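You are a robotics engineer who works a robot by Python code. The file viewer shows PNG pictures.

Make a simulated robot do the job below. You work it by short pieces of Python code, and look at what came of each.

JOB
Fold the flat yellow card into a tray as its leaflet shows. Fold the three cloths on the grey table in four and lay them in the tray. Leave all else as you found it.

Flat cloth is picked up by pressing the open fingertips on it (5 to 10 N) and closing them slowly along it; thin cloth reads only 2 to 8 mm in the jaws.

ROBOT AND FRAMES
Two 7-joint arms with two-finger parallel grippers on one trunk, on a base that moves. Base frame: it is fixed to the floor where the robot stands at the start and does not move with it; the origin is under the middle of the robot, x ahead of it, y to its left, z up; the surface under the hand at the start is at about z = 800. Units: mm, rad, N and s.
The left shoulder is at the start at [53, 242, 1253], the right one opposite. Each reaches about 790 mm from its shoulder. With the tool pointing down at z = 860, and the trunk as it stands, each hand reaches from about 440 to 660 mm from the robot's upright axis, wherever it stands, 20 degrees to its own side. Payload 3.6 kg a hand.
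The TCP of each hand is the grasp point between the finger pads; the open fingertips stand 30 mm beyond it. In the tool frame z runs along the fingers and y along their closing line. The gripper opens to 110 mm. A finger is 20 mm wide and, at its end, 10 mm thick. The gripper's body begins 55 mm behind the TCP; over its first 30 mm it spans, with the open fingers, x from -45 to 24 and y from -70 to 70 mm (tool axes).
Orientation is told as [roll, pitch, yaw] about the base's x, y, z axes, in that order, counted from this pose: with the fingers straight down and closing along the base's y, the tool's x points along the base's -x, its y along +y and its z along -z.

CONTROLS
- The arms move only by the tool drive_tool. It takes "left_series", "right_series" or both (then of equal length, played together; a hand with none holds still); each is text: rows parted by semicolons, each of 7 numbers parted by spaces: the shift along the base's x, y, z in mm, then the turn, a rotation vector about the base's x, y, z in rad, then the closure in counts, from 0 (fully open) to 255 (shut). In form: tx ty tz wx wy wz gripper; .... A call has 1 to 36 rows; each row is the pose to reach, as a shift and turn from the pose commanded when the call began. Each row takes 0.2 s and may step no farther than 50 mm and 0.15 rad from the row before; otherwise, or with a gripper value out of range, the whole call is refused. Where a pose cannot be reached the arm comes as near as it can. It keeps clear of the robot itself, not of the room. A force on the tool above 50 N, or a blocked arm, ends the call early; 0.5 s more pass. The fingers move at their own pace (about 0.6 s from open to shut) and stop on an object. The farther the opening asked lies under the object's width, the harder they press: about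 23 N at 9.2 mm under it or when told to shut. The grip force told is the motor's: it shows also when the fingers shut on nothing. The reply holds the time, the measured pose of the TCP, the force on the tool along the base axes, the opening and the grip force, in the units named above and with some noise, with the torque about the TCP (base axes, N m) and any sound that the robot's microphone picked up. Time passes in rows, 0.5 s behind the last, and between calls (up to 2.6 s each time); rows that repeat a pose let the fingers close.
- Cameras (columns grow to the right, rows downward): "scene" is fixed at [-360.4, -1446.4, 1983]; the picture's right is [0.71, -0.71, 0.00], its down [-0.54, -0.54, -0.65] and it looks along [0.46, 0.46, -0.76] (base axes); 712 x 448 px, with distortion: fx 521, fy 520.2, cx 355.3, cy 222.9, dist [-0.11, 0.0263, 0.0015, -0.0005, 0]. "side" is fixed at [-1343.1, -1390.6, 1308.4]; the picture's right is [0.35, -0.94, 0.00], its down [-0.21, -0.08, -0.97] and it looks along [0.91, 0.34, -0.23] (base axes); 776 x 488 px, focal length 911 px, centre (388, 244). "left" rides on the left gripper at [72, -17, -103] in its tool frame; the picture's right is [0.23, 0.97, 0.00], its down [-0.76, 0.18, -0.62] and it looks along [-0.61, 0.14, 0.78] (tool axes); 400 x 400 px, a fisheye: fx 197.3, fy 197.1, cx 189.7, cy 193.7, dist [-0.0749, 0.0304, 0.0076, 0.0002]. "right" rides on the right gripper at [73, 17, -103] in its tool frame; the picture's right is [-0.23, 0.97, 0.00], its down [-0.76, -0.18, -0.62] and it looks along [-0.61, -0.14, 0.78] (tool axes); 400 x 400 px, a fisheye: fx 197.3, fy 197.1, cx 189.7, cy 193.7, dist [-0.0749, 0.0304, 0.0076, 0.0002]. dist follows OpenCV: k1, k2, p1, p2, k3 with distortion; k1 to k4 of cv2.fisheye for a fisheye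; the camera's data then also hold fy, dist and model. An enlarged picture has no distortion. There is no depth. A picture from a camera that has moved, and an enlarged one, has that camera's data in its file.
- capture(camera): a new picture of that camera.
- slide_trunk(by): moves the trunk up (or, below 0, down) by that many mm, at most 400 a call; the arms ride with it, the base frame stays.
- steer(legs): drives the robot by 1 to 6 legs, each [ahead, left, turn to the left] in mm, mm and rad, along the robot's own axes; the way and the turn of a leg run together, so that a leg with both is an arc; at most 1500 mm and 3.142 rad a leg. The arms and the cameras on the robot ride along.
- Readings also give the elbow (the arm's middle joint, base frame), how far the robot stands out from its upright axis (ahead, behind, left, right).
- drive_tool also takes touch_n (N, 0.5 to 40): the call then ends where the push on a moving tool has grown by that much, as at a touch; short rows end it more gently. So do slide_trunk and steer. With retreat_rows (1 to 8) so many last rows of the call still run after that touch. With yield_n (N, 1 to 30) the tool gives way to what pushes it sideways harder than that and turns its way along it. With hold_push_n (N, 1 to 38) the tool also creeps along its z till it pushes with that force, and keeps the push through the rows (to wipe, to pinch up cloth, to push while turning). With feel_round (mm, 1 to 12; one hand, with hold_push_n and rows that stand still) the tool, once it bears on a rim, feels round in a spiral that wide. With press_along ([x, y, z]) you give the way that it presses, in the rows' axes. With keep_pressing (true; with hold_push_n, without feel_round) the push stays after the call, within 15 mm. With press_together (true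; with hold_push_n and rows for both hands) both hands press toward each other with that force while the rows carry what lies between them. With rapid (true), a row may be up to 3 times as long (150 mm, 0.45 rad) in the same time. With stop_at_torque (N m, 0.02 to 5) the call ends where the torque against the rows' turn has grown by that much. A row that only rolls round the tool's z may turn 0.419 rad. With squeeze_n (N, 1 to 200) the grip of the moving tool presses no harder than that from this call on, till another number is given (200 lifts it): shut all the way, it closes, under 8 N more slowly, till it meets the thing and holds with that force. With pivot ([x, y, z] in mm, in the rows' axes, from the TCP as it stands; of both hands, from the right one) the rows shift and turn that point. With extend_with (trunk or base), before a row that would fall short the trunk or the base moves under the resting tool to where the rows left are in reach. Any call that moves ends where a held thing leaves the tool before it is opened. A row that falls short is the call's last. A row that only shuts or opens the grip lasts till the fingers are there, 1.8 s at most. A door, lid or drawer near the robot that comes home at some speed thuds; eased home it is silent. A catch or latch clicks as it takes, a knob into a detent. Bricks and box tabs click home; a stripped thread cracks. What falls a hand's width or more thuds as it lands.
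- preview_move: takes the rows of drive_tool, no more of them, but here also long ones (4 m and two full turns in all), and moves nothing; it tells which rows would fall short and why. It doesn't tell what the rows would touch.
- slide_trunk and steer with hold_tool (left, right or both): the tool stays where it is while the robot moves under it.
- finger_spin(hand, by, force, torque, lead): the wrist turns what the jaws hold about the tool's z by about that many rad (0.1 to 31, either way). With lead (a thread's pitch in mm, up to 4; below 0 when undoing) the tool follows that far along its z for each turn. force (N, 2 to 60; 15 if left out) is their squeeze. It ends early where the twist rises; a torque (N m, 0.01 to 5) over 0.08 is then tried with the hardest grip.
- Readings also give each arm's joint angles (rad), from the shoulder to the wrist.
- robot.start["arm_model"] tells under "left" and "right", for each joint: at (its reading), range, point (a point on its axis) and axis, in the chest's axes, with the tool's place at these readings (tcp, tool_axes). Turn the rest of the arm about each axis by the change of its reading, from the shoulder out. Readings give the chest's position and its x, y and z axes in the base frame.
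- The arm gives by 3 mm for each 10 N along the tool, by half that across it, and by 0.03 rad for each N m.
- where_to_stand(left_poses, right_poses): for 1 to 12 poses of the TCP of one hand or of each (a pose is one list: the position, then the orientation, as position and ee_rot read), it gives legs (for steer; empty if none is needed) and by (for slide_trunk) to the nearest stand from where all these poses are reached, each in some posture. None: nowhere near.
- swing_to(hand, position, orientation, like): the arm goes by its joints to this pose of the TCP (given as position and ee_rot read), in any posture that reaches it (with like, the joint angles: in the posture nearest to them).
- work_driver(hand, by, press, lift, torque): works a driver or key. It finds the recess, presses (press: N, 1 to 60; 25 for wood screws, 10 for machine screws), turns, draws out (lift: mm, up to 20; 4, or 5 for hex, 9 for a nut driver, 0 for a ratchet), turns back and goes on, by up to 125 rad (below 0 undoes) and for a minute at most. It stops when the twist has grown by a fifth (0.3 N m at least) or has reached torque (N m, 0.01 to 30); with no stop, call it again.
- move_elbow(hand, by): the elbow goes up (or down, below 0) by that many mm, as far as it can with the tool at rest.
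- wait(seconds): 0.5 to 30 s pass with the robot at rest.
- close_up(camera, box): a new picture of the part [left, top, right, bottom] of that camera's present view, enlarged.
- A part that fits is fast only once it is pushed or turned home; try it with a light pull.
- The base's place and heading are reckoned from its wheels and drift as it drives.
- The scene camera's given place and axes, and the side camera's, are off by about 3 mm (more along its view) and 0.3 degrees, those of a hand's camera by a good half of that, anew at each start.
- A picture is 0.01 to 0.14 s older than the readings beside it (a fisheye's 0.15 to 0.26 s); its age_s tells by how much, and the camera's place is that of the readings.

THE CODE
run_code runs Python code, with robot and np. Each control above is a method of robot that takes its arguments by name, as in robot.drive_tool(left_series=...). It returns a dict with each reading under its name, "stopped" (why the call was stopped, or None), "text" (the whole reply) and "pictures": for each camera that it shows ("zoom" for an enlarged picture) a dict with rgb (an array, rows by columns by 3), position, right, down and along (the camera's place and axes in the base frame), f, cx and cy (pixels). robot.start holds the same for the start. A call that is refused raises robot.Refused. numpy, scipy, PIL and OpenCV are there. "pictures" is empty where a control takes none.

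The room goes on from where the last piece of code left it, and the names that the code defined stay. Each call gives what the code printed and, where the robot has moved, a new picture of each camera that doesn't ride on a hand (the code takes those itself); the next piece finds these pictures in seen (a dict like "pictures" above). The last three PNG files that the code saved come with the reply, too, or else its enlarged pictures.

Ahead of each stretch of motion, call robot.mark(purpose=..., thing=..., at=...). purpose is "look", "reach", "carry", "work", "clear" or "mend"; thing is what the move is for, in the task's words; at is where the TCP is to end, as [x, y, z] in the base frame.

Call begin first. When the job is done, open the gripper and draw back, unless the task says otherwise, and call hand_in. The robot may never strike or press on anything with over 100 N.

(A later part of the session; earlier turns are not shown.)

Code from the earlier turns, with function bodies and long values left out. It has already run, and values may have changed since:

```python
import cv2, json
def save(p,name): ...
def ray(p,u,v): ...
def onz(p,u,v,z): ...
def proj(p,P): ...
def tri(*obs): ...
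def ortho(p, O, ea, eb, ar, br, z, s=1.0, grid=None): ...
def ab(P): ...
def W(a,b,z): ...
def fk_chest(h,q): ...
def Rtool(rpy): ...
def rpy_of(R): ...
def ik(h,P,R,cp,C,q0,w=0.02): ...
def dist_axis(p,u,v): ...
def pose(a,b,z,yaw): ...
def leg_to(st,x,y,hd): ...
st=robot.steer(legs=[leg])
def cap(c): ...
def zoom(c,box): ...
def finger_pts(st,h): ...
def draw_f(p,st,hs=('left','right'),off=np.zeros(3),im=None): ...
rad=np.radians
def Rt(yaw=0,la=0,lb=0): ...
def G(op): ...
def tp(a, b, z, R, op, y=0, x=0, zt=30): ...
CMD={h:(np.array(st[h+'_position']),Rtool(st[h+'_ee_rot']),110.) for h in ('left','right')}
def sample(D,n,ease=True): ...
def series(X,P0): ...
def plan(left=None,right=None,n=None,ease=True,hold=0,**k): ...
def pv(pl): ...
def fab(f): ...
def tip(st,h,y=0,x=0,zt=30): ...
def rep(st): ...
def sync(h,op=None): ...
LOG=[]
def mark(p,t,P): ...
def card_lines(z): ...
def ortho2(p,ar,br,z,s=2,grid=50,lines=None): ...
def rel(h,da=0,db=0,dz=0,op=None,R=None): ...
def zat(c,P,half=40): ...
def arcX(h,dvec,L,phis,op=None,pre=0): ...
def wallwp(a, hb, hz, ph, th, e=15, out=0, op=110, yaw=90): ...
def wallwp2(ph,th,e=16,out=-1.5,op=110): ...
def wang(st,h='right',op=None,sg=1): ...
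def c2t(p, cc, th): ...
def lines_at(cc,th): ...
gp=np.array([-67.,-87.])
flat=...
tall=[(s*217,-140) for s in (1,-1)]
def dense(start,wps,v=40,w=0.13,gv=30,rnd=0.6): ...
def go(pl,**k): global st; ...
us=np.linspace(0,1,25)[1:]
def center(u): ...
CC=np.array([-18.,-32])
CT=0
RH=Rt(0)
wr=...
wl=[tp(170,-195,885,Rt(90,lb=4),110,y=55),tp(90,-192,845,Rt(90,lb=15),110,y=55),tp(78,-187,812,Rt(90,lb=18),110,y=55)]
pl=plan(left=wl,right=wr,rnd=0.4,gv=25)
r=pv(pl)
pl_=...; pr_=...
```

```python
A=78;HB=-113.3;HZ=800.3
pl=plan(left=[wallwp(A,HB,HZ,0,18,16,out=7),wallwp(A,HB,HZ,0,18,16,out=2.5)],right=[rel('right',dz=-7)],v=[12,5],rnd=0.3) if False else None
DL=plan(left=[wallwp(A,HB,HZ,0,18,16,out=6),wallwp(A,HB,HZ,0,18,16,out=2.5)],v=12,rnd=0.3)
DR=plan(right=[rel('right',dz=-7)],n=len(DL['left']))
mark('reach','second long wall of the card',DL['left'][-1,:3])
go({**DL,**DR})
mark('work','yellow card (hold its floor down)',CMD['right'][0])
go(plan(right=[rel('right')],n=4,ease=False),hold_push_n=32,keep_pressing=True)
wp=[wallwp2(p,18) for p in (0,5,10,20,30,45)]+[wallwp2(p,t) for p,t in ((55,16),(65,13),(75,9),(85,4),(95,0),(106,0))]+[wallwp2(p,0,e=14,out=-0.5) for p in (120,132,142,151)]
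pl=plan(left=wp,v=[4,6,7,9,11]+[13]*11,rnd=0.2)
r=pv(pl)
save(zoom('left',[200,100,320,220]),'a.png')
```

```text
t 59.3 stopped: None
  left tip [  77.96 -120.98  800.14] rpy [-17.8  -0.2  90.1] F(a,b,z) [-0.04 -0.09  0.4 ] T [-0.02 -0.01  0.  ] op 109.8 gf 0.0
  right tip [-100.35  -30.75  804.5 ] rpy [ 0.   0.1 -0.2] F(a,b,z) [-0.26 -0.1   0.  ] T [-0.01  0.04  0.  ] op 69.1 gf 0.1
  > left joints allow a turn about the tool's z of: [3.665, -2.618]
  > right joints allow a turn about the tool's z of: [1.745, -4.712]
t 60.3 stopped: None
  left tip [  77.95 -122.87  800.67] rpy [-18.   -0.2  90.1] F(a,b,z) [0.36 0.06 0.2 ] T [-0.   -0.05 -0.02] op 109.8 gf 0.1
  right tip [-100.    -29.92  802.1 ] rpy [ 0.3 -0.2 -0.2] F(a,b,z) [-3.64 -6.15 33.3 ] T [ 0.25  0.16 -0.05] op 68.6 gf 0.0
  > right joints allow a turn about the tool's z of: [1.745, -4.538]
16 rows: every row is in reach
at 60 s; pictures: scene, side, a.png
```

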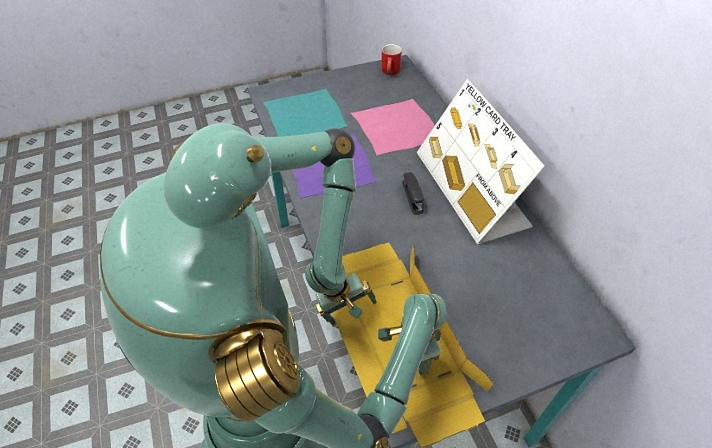

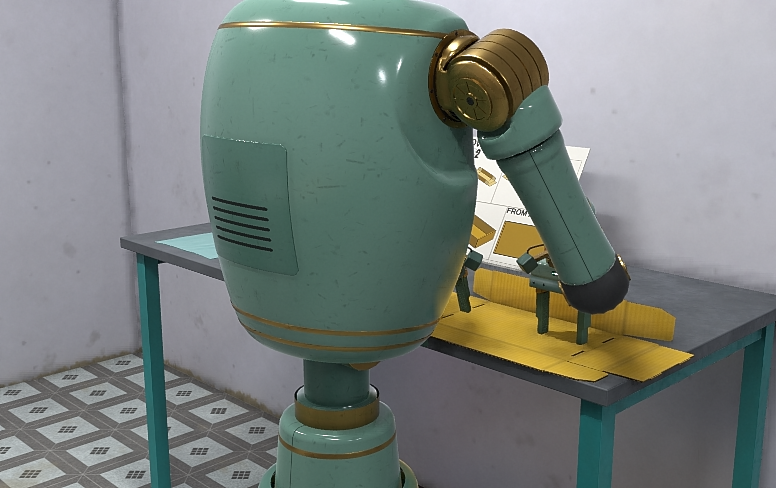

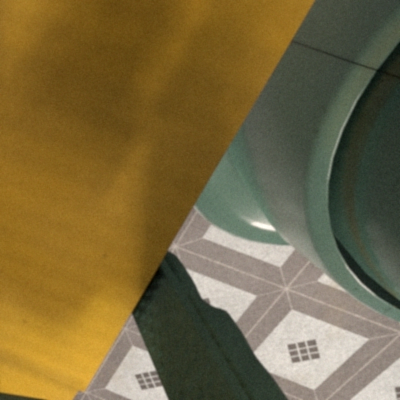

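```python
mark('work','second long wall of the card',pl['left'][-1,:3])
go(pl); print(wang(st,'left'))
save(zat('side',W(-150,-90,830),50),'a.png')
pr_=cap('right');pl_=cap('left')
save(cv2.resize(np.hstack([pl_['rgb'],pr_['rgb']]),None,fx=1.6,fy=1.6),'c.png')
```

```text
t 63.9 stopped: None
  left tip [ 77.76 -18.88 829.81] rpy [ 1.1  0.1 90. ] F(a,b,z) [ 0.6  -3.78 10.5 ] T [ 0.65 -0.15 -0.03] op 110.1 gf 0.3
  right tip [-99.21 -27.47 802.1 ] rpy [ 0.3 -0.5 -1. ] F(a,b,z) [-1.37  0.62 32.1 ] T [ 0.09  0.09 -0.42] op 68.6 gf 0.1
  > left joints allow a turn about the tool's z of: [2.618, -4.014]
(np.float64(143.9), np.float64(49.8), np.float64(0.53))
at 64 s; pictures: scene, side, a.png, c.png
```

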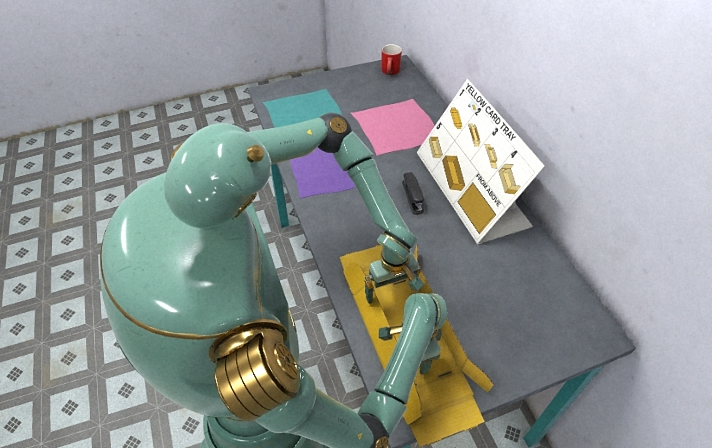

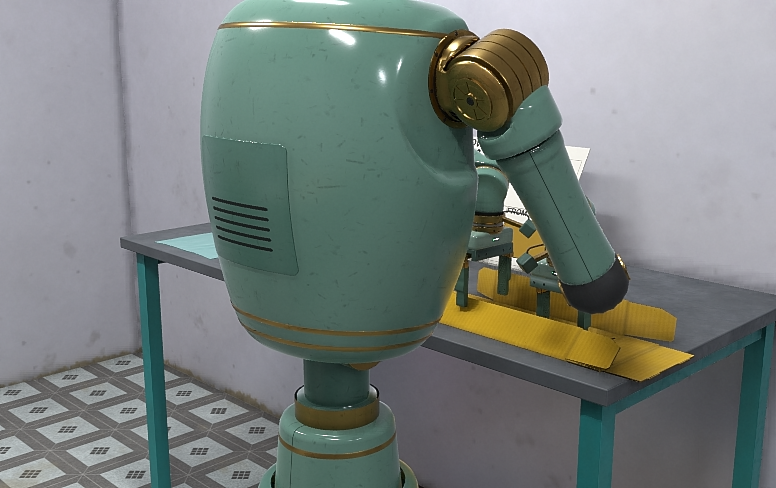

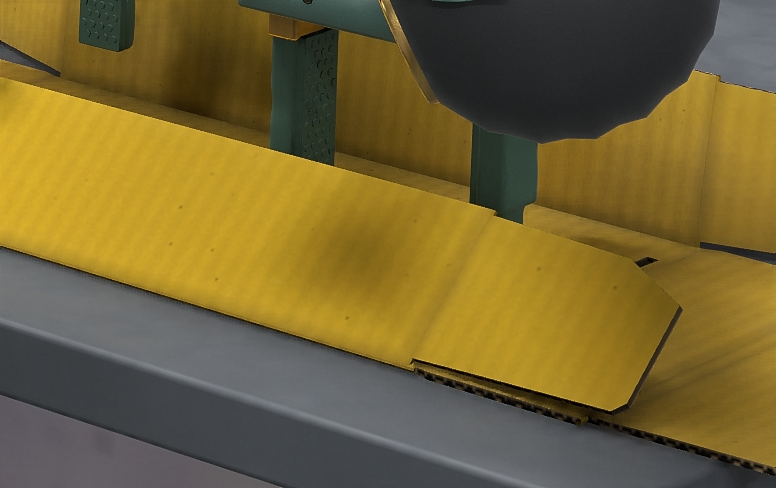

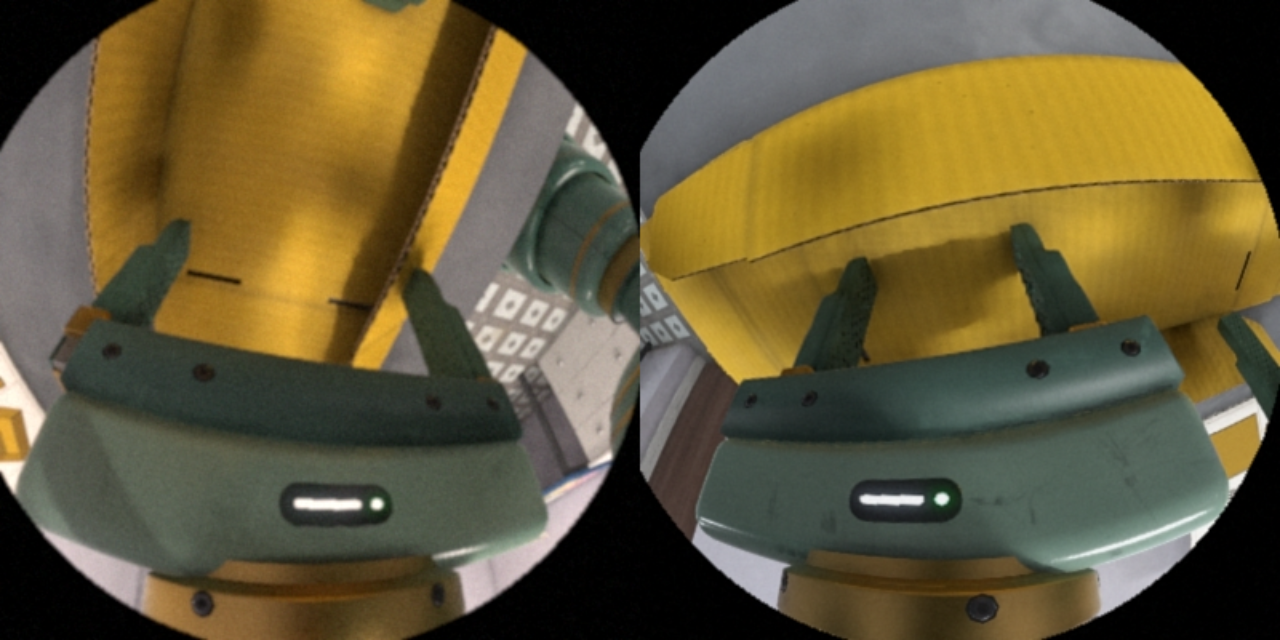

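```python
save(np.vstack([ortho2(pl_,(-320,320),(-200,120),803,2,50,lines_at(CC,CT)),ortho2(pr_,(-320,320),(-200,120),802,2,50,lines_at(CC,CT))]),'a.png')
# wall top edge in the left picture -> angle
for u,v in [(477/1.6,65/1.6),(441/1.6,170/1.6),(400/1.6,268/1.6)]:
    print([ab(onz(pl_,u,v,z)) for z in (835,840,845)])
for u,v in [((900-640)/1.6,216/1.6),((1100-640)/1.6,184/1.6)]:
    print([ab(onz(pr_,u,v,z)) for z in (835,840,845)])
```

```text
[array([-39.52, -66.5 , 835.  ]), array([-37.77, -63.89, 840.  ]), array([-36.02, -61.28, 845.  ])]
[array([ 15.25, -66.44, 835.  ]), array([ 14.87, -63.83, 840.  ]), array([ 14.49, -61.23, 845.  ])]
[array([ 69.03, -65.99, 835.  ]), array([ 66.56, -63.4 , 840.  ]), array([ 64.09, -60.81, 845.  ])]
[array([-104.86,  -65.88,  835.  ]), array([-103.7 ,  -67.63,  840.  ]), array([-102.53,  -69.39,  845.  ])]
[array([-33.43, -64.35, 835.  ]), array([-35.87, -66.18, 840.  ]), array([-38.3 , -68.01, 845.  ])]
at 64 s; pictures: a.png
```

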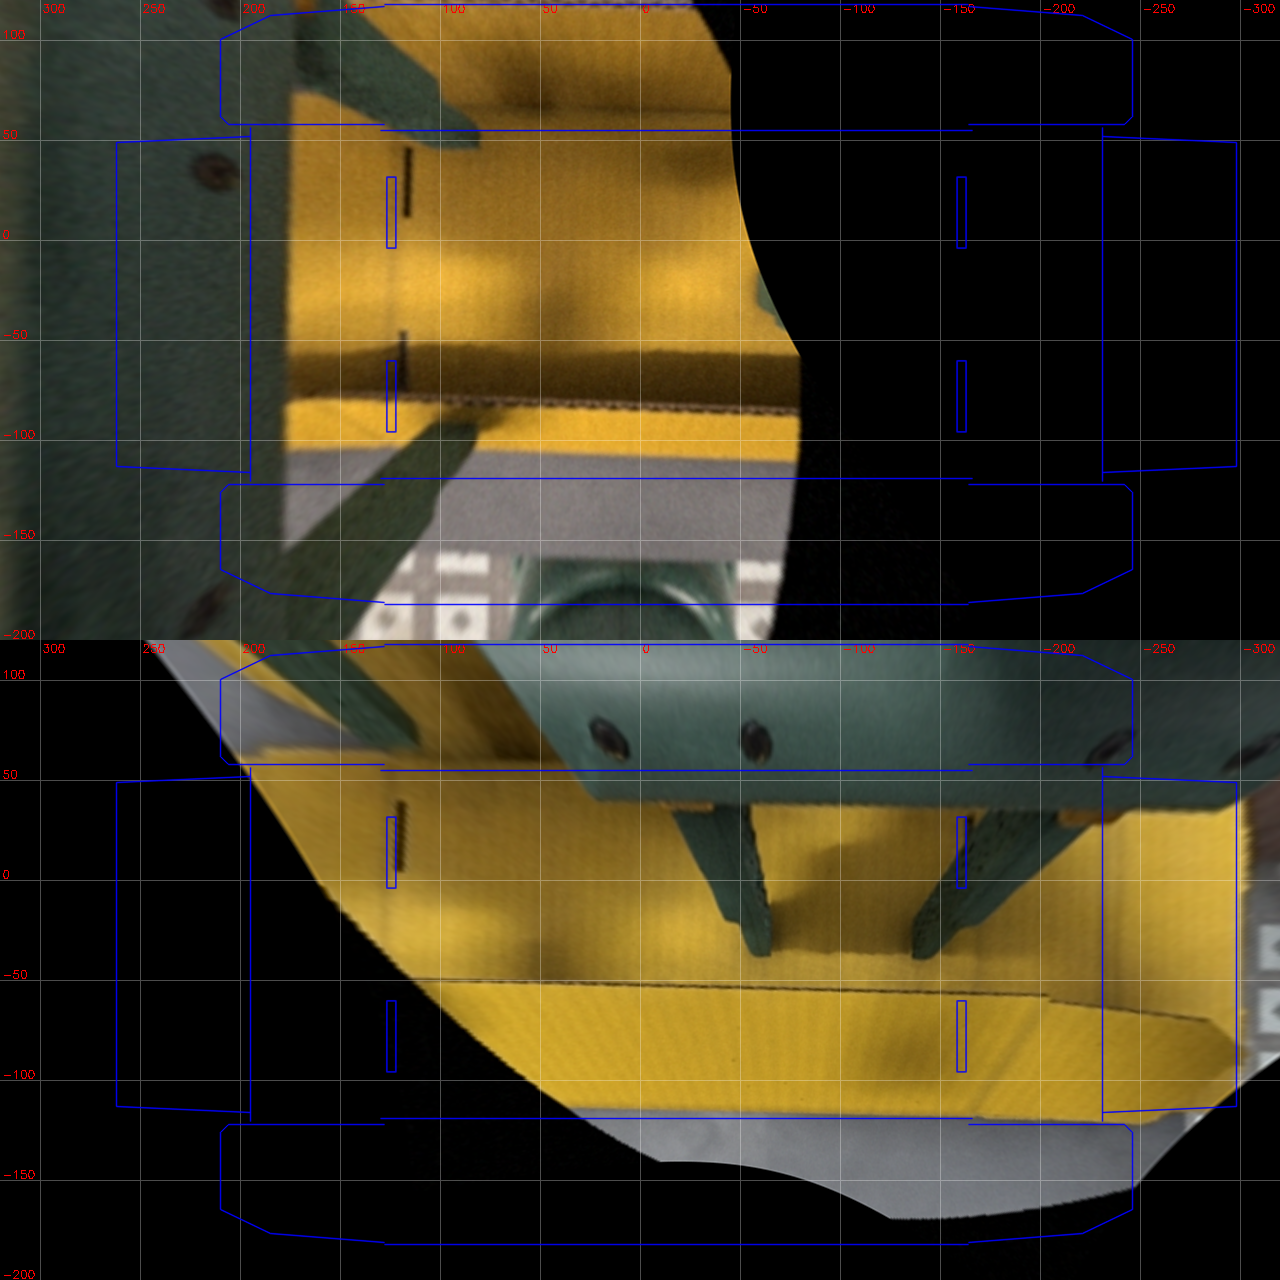

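```python
mark('work','second long wall of the card',rel('left',db=5,dz=-6)[0])
go(plan(left=[rel('left',db=5.5,dz=-6.5)],n=2,ease=False))
HB=-105;print(wang(st,'left'))
save(zat('side',W(-150,-90,830),50),'a.png')
CL=np.array([-25.5,-21.3]);CTL=-1.6
def earwp(cc,ct,sa,sb,beta,R,r=52,out=0,z=822,lean=6):
    # closed fingers on the outer face of the ear at end sa, side sb, folded in by beta
    t=rad(beta); u=np.array([sa*np.cos(t),-sb*np.sin(t)]); n=np.array([sa*np.sin(t),sb*np.cos(t)])
    p=np.array([sa*146,sb*(87+lean)])+r*u+(1.5+10*np.abs(n).sum()+out)*n
    return tp(*c2t(p,cc,ct),z,R,0)
R9=Rt(90)
wp=[tp(78,-85,848,R9,100,y=50),tp(85,-105,872,R9,85,y=42),tp(130,-125,885,R9,40),tp(168,-146,868,R9,6),tp(174,-148,824,R9,0)]
pl=plan(left=wp,v=25,gv=28,rnd=0.4)
mark('reach','near left ear of the card',pl['left'][-1,:3])
go(pl)
pr_=cap('right');pl_=cap('left')
save(cv2.resize(np.hstack([pl_['rgb'],pr_['rgb']]),None,fx=1.6,fy=1.6),'c.png')
save(zat('side',W(-150,-90,830),50),'b.png')
```

```text
t 65.0 stopped: None
  left tip [ 78.03 -15.67 825.42] rpy [ 1.9  0.  89.9] F(a,b,z) [ 1.82 -8.39 15.9 ] T [ 1.1  -0.1  -0.15] op 110.1 gf 1.2
  right tip [-99.12 -27.45 802.2 ] rpy [ 0.3 -0.6 -0.9] F(a,b,z) [-1.09  2.69 30.5 ] T [ 0.05  0.12 -0.39] op 68.6 gf 0.1
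  > left joints allow a turn about the tool's z of: [2.443, -4.014]
(np.float64(143.8), np.float64(43.6), np.float64(0.77))
t 66.2 stopped: stopped in row 3 (right hand): the force on the tool passed its limit at 62 N (the readings are from after the stop); the commanded pose is now the measured one
  left tip [ 76.75 -17.01 829.72] rpy [ 2.2  0.4 89.8] F(a,b,z) [ 0.47 -1.64  7.7 ] T [ 0.38 -0.11 -0.02] op 94.7 gf 0.7
  right tip [-99.18 -26.01 802.3 ] rpy [ 0.3 -0.4 -1. ] F(a,b,z) [-0.75  1.98  2.  ] T [-0.06  0.03  0.01] op 69.1 gf 0.0
  > left joints allow a turn about the tool's z of: [2.443, -4.014]
  > stops so far: 1, the hardest at 62 N
  > stopped in row 3 (right hand): the force on the tool passed its limit at 62 N (the readings are from after the stop); the commanded pose is now the measured one
at 66 s; hardest force stop 62 N; pictures: scene, side, a.png, c.png, b.png
```

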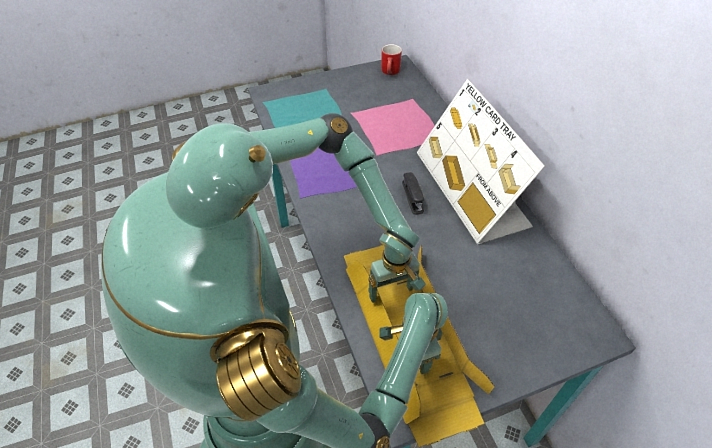

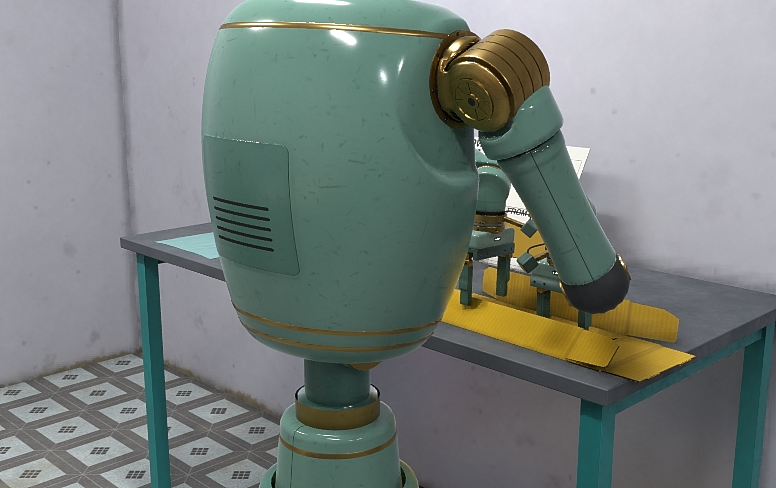

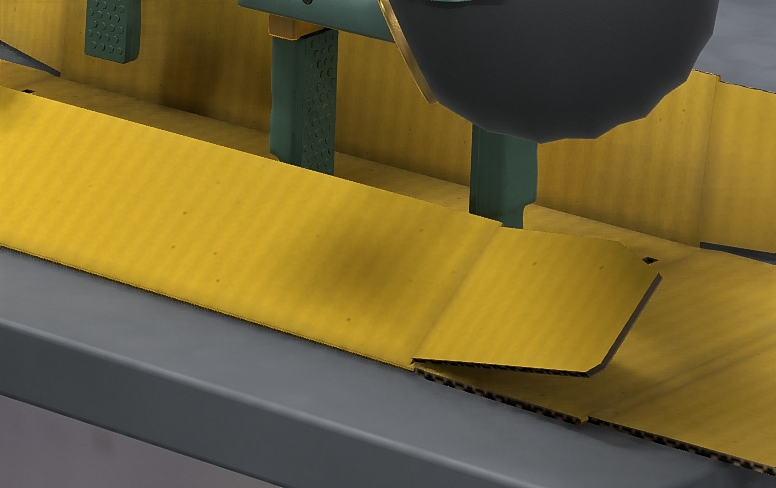

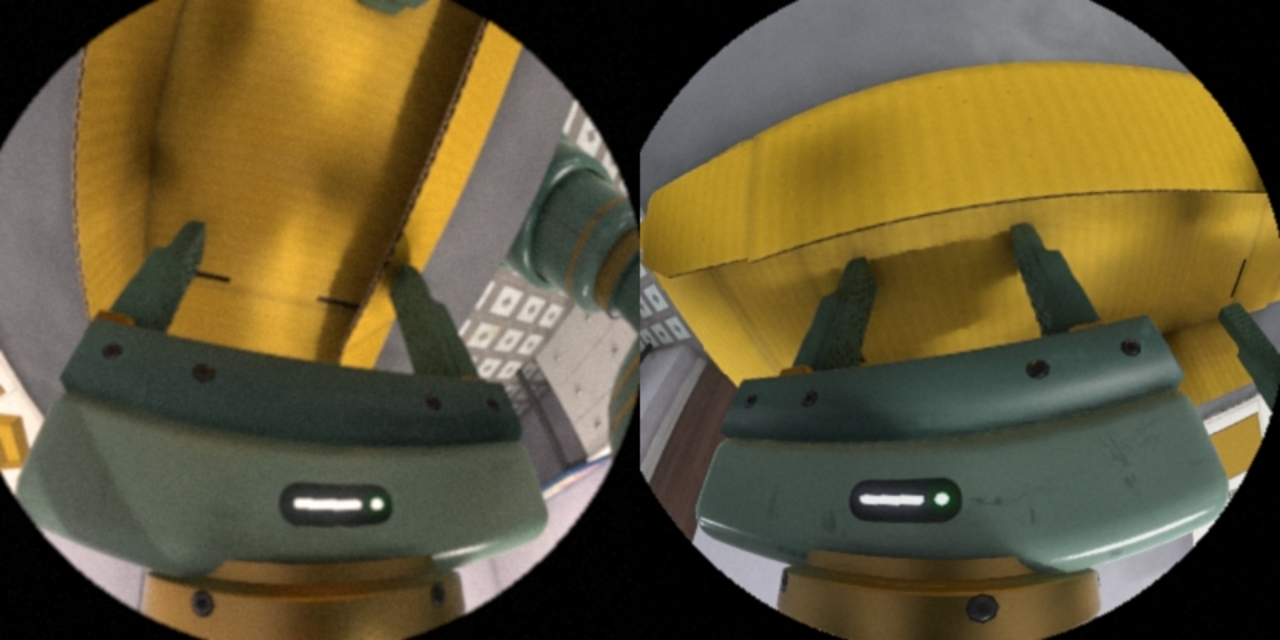

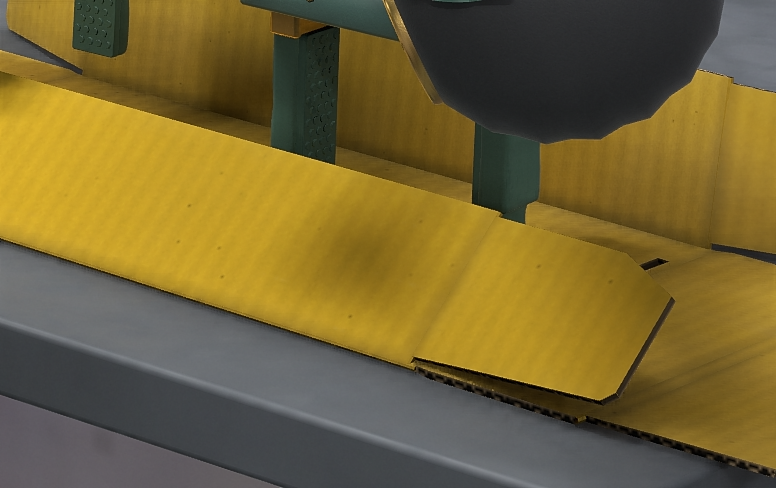

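```python
for s in LOG[-6:]:
    print(s['clock'],s['chest position'],s['chest axes'][0],s['right_joint angles'],s['left_joint angles'],s['trunk travel left (down, up)'],s['robot x, y, heading'])
print(st['text'])
save(np.vstack([ortho2(pl_,(-320,320),(-200,120),803,2,50,lines_at(CL,CTL)),ortho2(pr_,(-320,320),(-200,120),802,2,50,lines_at(CL,CTL))]),'a.png')
save(zoom('scene',[320,220,480,400]),'b.png')
```

```text
58.0 [-147.6, -877.8, 1254.2] [0.9069, -0.4107, -0.0941] [0.518, 0.262, -0.744, 1.702, 1.34, -2.314, 1.637] [1.532, 0.188, -2.293, 2.162, -2.855, 1.494, 0.286] [-368.0, 395.0] [-174.4, -863.0, -0.429]
59.3 [-147.8, -877.8, 1254.6] [0.9069, -0.4107, -0.0937] [0.513, 0.26, -0.747, 1.682, 1.309, -2.279, 1.607] [1.494, 0.173, -2.335, 2.056, -2.852, 1.4, 0.3] [-368.0, 395.0] [-174.4, -863.0, -0.429]
60.3 [-150.6, -876.2, 1255.0] [0.9071, -0.411, -0.0911] [0.513, 0.258, -0.745, 1.667, 1.288, -2.25, 1.578] [1.494, 0.173, -2.335, 2.054, -2.854, 1.4, 0.3] [-368.0, 395.0] [-174.5, -863.0, -0.429]
63.9 [-150.3, -876.1, 1254.9] [0.9071, -0.4108, -0.0912] [0.515, 0.255, -0.745, 1.663, 1.278, -2.243, 1.583] [1.566, 0.262, -2.121, 1.593, -1.997, 1.18, -0.506] [-368.0, 395.0] [-174.4, -863.0, -0.429]
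65.0 [-150.8, -875.8, 1254.8] [0.9072, -0.4107, -0.0908] [0.515, 0.255, -0.745, 1.662, 1.276, -2.241, 1.581] [1.552, 0.253, -2.117, 1.553, -1.97, 1.18, -0.548] [-368.0, 395.0] [-174.5, -862.9, -0.429]
66.2 [-148.3, -877.5, 1254.3] [0.907, -0.4107, -0.0933] [0.517, 0.255, -0.744, 1.665, 1.285, -2.25, 1.592] [1.562, 0.262, -2.112, 1.578, -1.97, 1.183, -0.541] [-368.0, 395.0] [-174.3, -863.0, -0.429]
clock: 66.2
left_position: [235.8, -979.6, 859.7]
left_ee_rot: [0.039, 0.007, 1.145]
left_contact_force: [-1.3, 1.1, 7.7]
left_wrist_torque: [0.05, 0.39, -0.02]
left_opening: 94.7
left_grasp_force: 0.7
left_joint angles: [1.562, 0.262, -2.112, 1.578, -1.97, 1.183, -0.541]
left_elbow: [270.9, -740.0, 1206.0]
right_position: [154.0, -1136.1, 832.3]
right_ee_rot: [0.005, -0.007, -0.441]
right_contact_force: [1.5, -1.5, 2.0]
right_wrist_torque: [0.0, -0.07, 0.01]
right_opening: 69.1
right_grasp_force: 0.0
right_joint angles: [0.517, 0.255, -0.744, 1.665, 1.285, -2.25, 1.592]
right_elbow: [-121.8, -1220.0, 981.9]
left joints allow a turn about the tool's z of: [2.443, -4.014]
trunk travel left (down, up): [-368.0, 395.0]
robot x, y, heading: [-174.3, -863.0, -0.429]
stands out: [490.0, 280.0, 370.0, 380.0]
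chest position: [-148.3, -877.5, 1254.3]
chest axes: [[0.907, -0.4107, -0.0933], [0.4125, 0.911, 0.0], [0.085, -0.0385, 0.9956]]
stops so far: 1, the hardest at 62 N
stopped in row 3 (right hand): the force on the tool passed its limit at 62 N (the readings are from after the stop); the commanded pose is now the measured one
at 66 s; pictures: a.png, b.png
```

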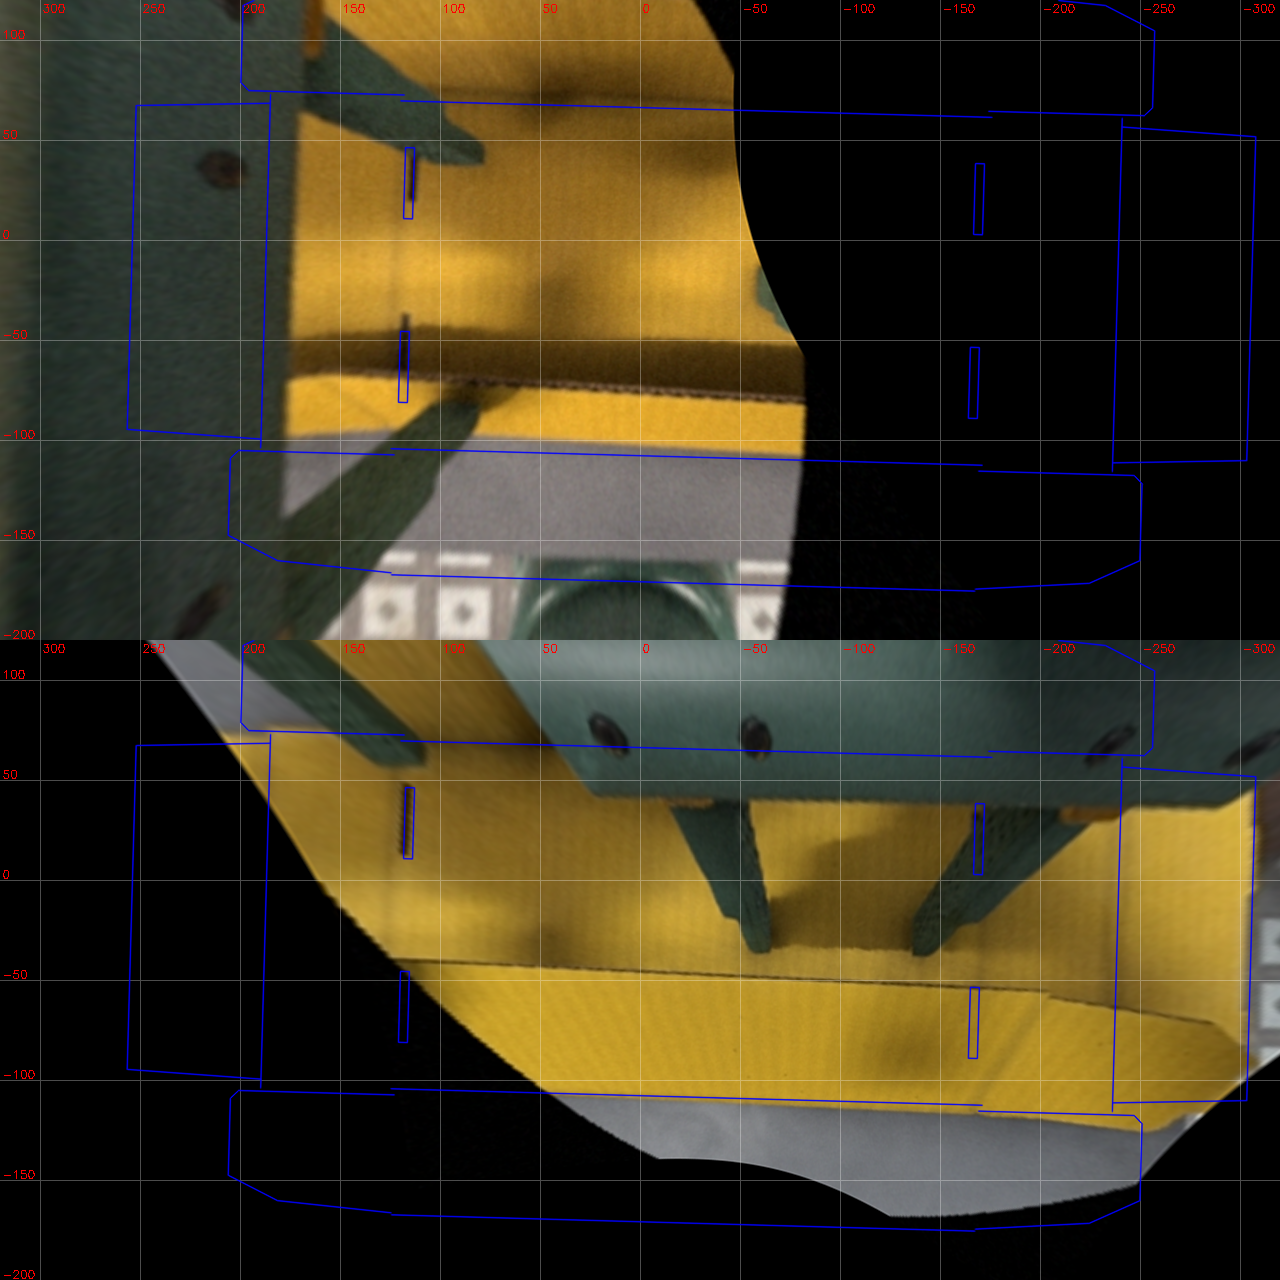

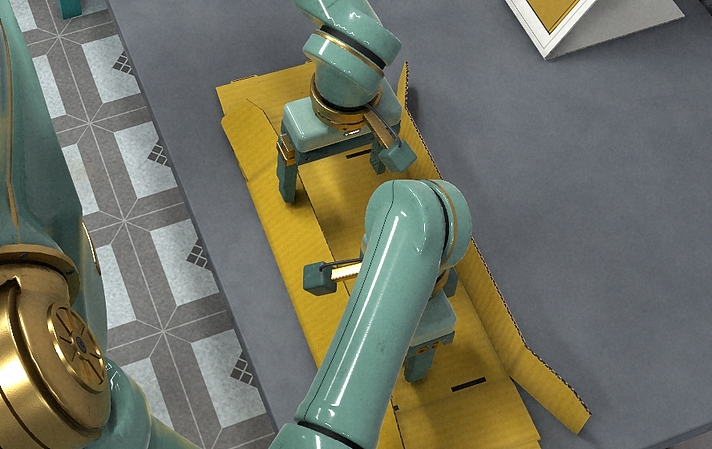

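```python
sync('left',94.7);sync('right',69.)
CL=np.array([-26.8,-17.]);CTL=-3.2
mark('work','yellow card (hold its floor down)',CMD['right'][0])
go(plan(right=[rel('right')],n=3,ease=False),hold_push_n=14,keep_pressing=True)
wp=[tp(80,-80,850,R9,94,y=47),tp(88,-100,874,R9,80,y=40),tp(130,-118,885,R9,40),tp(168,-138,868,R9,6),tp(174,-140,824,R9,0)]
pl=plan(left=wp,v=[16,20,25,25,25],gv=28,rnd=0.4)
mark('reach','near left ear of the card',pl['left'][-1,:3])
go(pl)
pr_=cap('right');pl_=cap('left')
save(cv2.resize(np.hstack([pl_['rgb'],pr_['rgb']]),None,fx=1.6,fy=1.6),'c.png')
save(zoom('scene',[320,220,480,400]),'b.png')
```

```text
t 67.0 stopped: None
  left tip [ 76.82 -17.47 829.62] rpy [ 2.   0.4 89.8] F(a,b,z) [ 0.56 -1.68  7.6 ] T [ 0.38 -0.09 -0.03] op 94.7 gf 0.6
  right tip [-99.13 -26.14 802.1 ] rpy [ 0.3 -0.4 -1. ] F(a,b,z) [-1.4  -1.89 13.8 ] T [ 0.12 -0.08 -0.04] op 69.1 gf 0.4
  > right joints allow a turn about the tool's z of: [1.745, -4.712]
  > stops so far: 1, the hardest at 62 N
resync left [ 1.06 -0.47 -3.5 ]
t 69.9 stopped: None
  left tip [ 175.27 -140.2   820.5 ] rpy [-0.5 -0.4 90.3] F(a,b,z) [ 0.51 -0.34  0.4 ] T [-0.06 -0.07  0.  ] op 0.0 gf 17.0
  right tip [-98.66 -25.17 802.2 ] rpy [ 0.4 -0.5 -1. ] F(a,b,z) [ 0.2   0.68 14.  ] T [ 0.08 -0.06 -0.08] op 69.1 gf 0.0
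  > left joints allow a turn about the tool's z of: [3.142, -3.665]
  > stops so far: 1, the hardest at 62 N
at 70 s; pictures: scene, side, c.png, b.png
```

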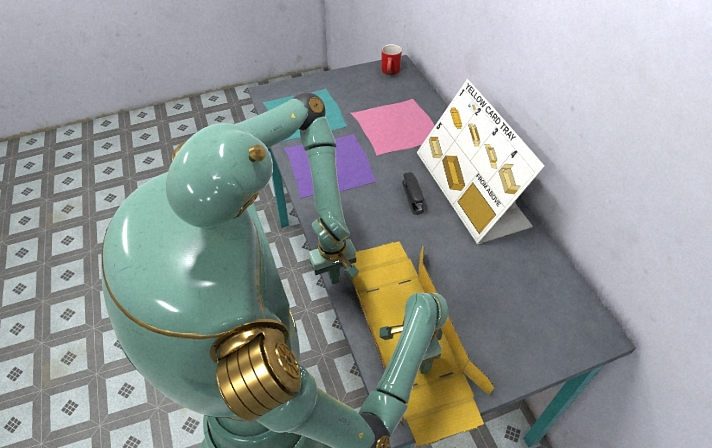

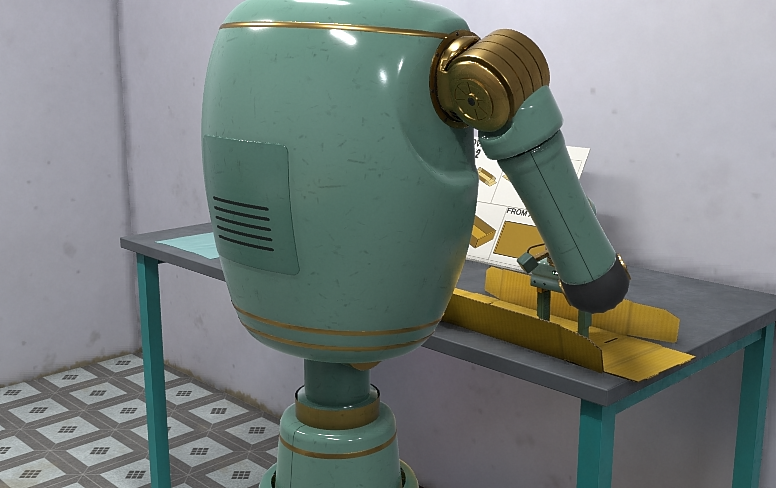

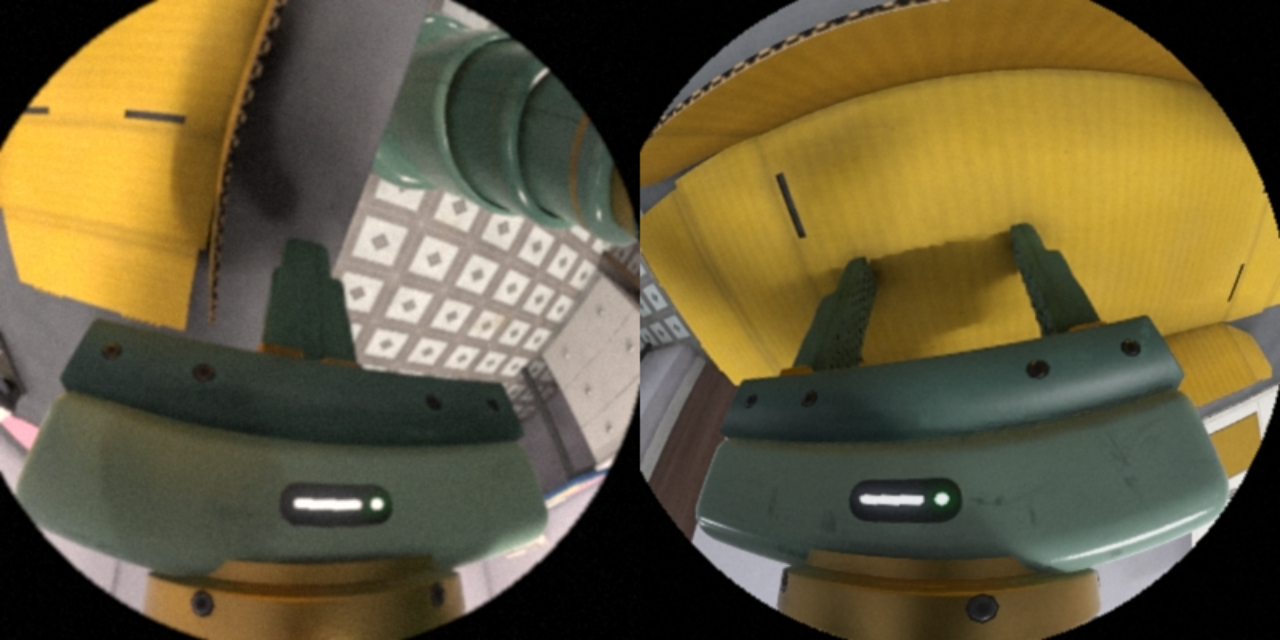

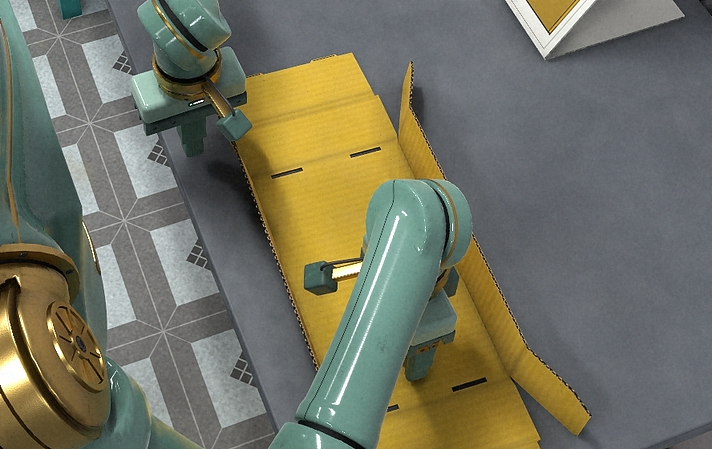

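```python
def box_lines(cc,ct,z0,wall=(90,90),ears=((0,0),(0,0)),ends=((0,0,0),(0,0,0))):
    # wall: (near,far); ears[end][side], end 0=left(+a),1=right; side 0=near; ends: (end wall, crease1, crease2)
    L=[]
    def T(p): return W(*c2t(p[:2],cc,ct),z0+p[2])
    for j,sb in enumerate((-1,1)):
        p=rad(wall[j]); up=np.array([0,sb*np.cos(p),np.sin(p)]); nin=np.array([0,-sb*np.sin(p),np.cos(p)])
        H=lambda a:np.array([a,sb*87.,0])
        L.append([H(146),H(146)+63*up,H(-146)+63*up,H(-146),H(146)])
        for i,sa in enumerate((1,-1)):
            e=rad(ears[i][j]); u=np.array([sa,0,0])*np.cos(e)+nin*np.sin(e)
            L.append([H(sa*146)+s*u+h*up for s,h in [(0,62),(57,57.5),(82,45.5),(82,7),(78,3),(0,3)]])
    for i,sa in enumerate((1,-1)):
        t=np.cumsum(rad(ends[i])); d=[np.array([sa*np.cos(x),0,np.sin(x)]) for x in t]
        P0=np.array([sa*149.5,0,0]);P1=P0+64*d[0];P2=P1+7*d[1];P3=P2+60*d[2]; y=np.array([0,1.,0])
        L.append([P0-88.5*y,P1-88.5*y,P1+88.5*y,P0+88.5*y,P0-88.5*y]); L.append([P1-84*y,P2-84*y,P3-81*y,P3+81*y,P2+84*y,P1+84*y]); L.append([P2-84*y,P2+84*y])
        for sb in (1,-1): L.append([np.array([sa*a,sb*b,1.5]) for a,b in [(140.3,28.2),(144.8,28.2),(144.8,63.7),(140.3,63.7),(140.3,28.2)]])
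    return [[T(p) for p in l] for l in L]
def overlay(p,L,s=1,col=(0,0,255)):
    im=cv2.resize(p['rgb'],None,fx=s,fy=s,interpolation=cv2.INTER_CUBIC) if s!=1 else p['rgb'].copy()
    for l in L:
        l=np.array(l); P=np.vstack([np.linspace(l[i],l[i+1],12) for i in range(len(l)-1)])
        c=(P-p['position'])@p['along']; uv=(proj(p,P)+0.5)*s-0.5
        for i in range(len(P)-1):
            if c[i]>5 and c[i+1]>5 and np.abs(uv[i:i+2]).max()<4000: cv2.line(im,tuple((uv[i]*16).astype(int)),tuple((uv[i+1]*16).astype(int)),col,1,cv2.LINE_AA,4)
    return im
zs=zoom('scene',[320,220,520,447]); zd=zoom('side',[440,255,710,400])
Lc=box_lines((-29,-19),-2.8,797.7,(74,80),((-5,-28),(-5,-28)))
save(np.vstack([cv2.resize(overlay(zs,Lc),(1164,734)),cv2.resize(overlay(zd,box_lines((-29,-19),-2.8,797.7,(74,80),((-5,-28),(-5,-28)))),(1164,732))]),'a.png')
save(np.hstack([overlay(pl_,box_lines(CL,CTL,801.5,(74,80),((-5,-28),(-5,-28))),1.7),overlay(pr_,box_lines((-23,-23),-3.4,800.6,(74,80),((-5,-28),(-5,-28))),1.7)]),'b.png')
```

```text
at 70 s; pictures: a.png, b.png
```

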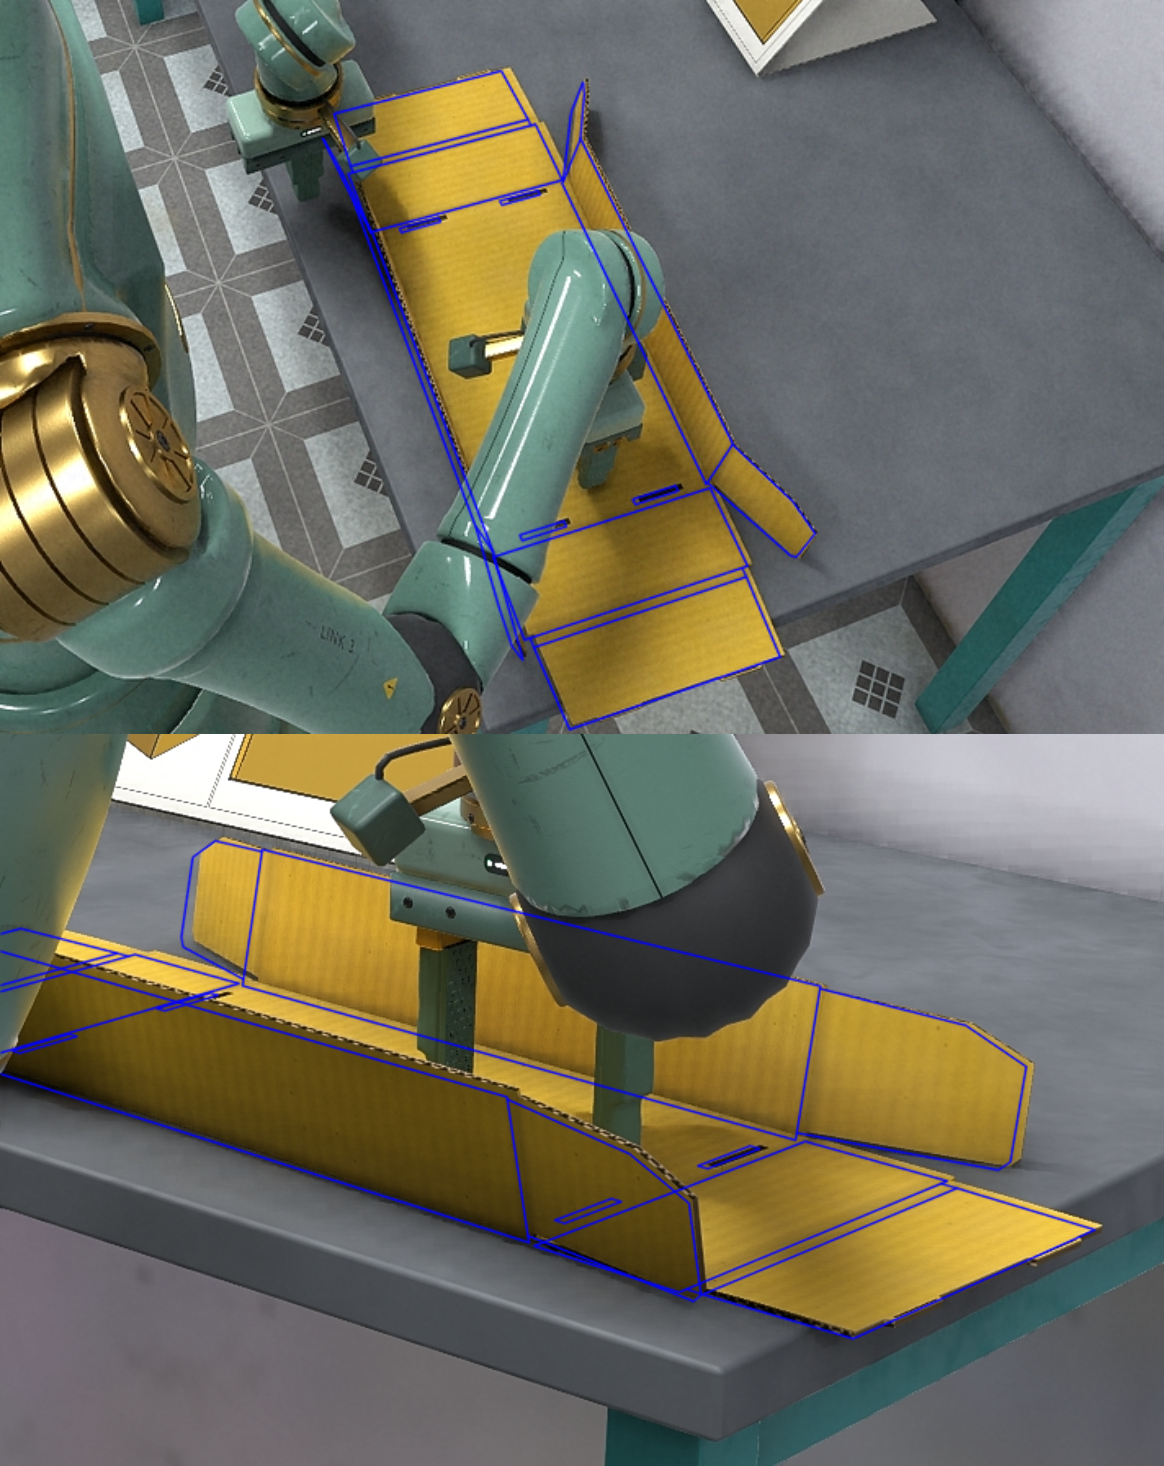

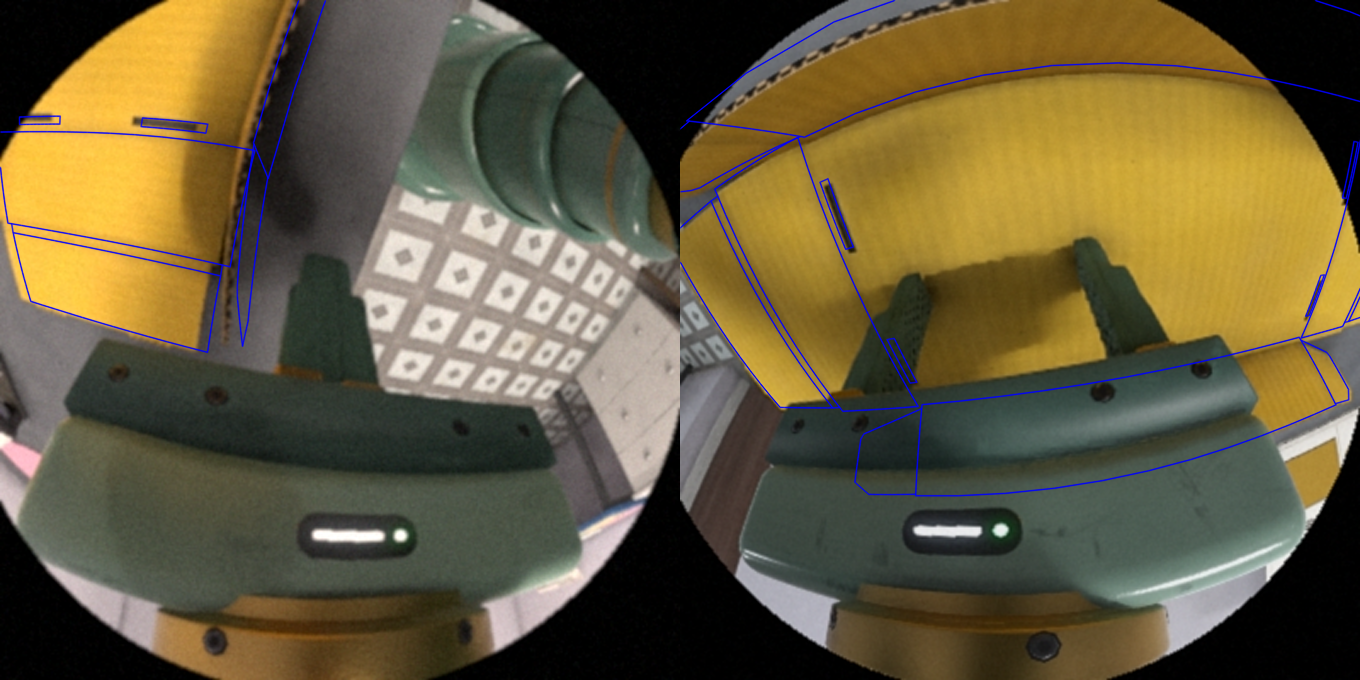

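```python
CL=np.array([-27.,-14.]);CTL=-3.6
wp=[earwp(CL,CTL,1,-1,b,R9,r=52,z=824,lean=l) for b,l in ((0,10),(25,8),(50,7),(75,7),(100,7),(120,7),(135,8),(148,8))]
pl=plan(left=wp,v=22,rnd=0.3)
mark('work','near left ear of the card',pl['left'][-1,:3])
go(pl)
pl_=cap('left');pr_=cap('right')
P=ab(CMD['left'][0])
far0=ab(earwp(CL,CTL,1,1,-30,R9,r=48,out=14,lean=8)[0]); print(P,far0)
wp=[tp(P[0]+12,P[1]+14,850,R9,0),tp(P[0]+25,P[1]+40,886,R9,0),tp(far0[0]-4,far0[1]-35,890,R9,0),tp(far0[0],far0[1],870,R9,0),tp(far0[0],far0[1],824,R9,0)]
pl=plan(left=wp,v=32,rnd=0.4)
mark('reach','far left ear of the card',pl['left'][-1,:3])
go(pl)
pl2=cap('left')
save(cv2.resize(np.hstack([pl_['rgb'],pl2['rgb']]),None,fx=1.6,fy=1.6),'c.png')
zs=zoom('scene',[320,220,480,330])
save(overlay(zs,box_lines((-29,-15.5),-3.3,797.7,(77,80),((78,-28),(-5,-28)))),'b.png')
```

```text
t 72.4 stopped: None
  left tip [ 85.77 -60.99 823.5 ] rpy [-0.5 -0.1 89.8] F(a,b,z) [0.98 0.22 0.2 ] T [-0.01 -0.01 -0.01] op 0.0 gf 17.0
  right tip [-98.72 -25.17 802.2 ] rpy [ 0.3 -0.5 -1. ] F(a,b,z) [-0.01  0.22 14.5 ] T [ 0.08 -0.09 -0.09] op 69.1 gf 0.1
  > left joints allow a turn about the tool's z of: [2.793, -3.84]
  > stops so far: 1, the hardest at 62 N
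[ 86.2  -61.47 854.  ] [136.59 140.83 852.  ]
t 75.1 stopped: None
  left tip [136.62 141.57 823.3 ] rpy [-0.1  0.1 89.8] F(a,b,z) [ 0.19 -0.31  0.3 ] T [-0.06 -0.03  0.  ] op 0.0 gf 16.5
  right tip [-98.72 -25.17 802.2 ] rpy [ 0.3 -0.5 -1. ] F(a,b,z) [ 0.03  0.31 14.7 ] T [ 0.09 -0.12 -0.06] op 69.1 gf 0.0
  > left joints allow a turn about the tool's z of: [1.571, -4.363]
  > stops so far: 1, the hardest at 62 N
at 75 s; pictures: scene, side, c.png, b.png
```

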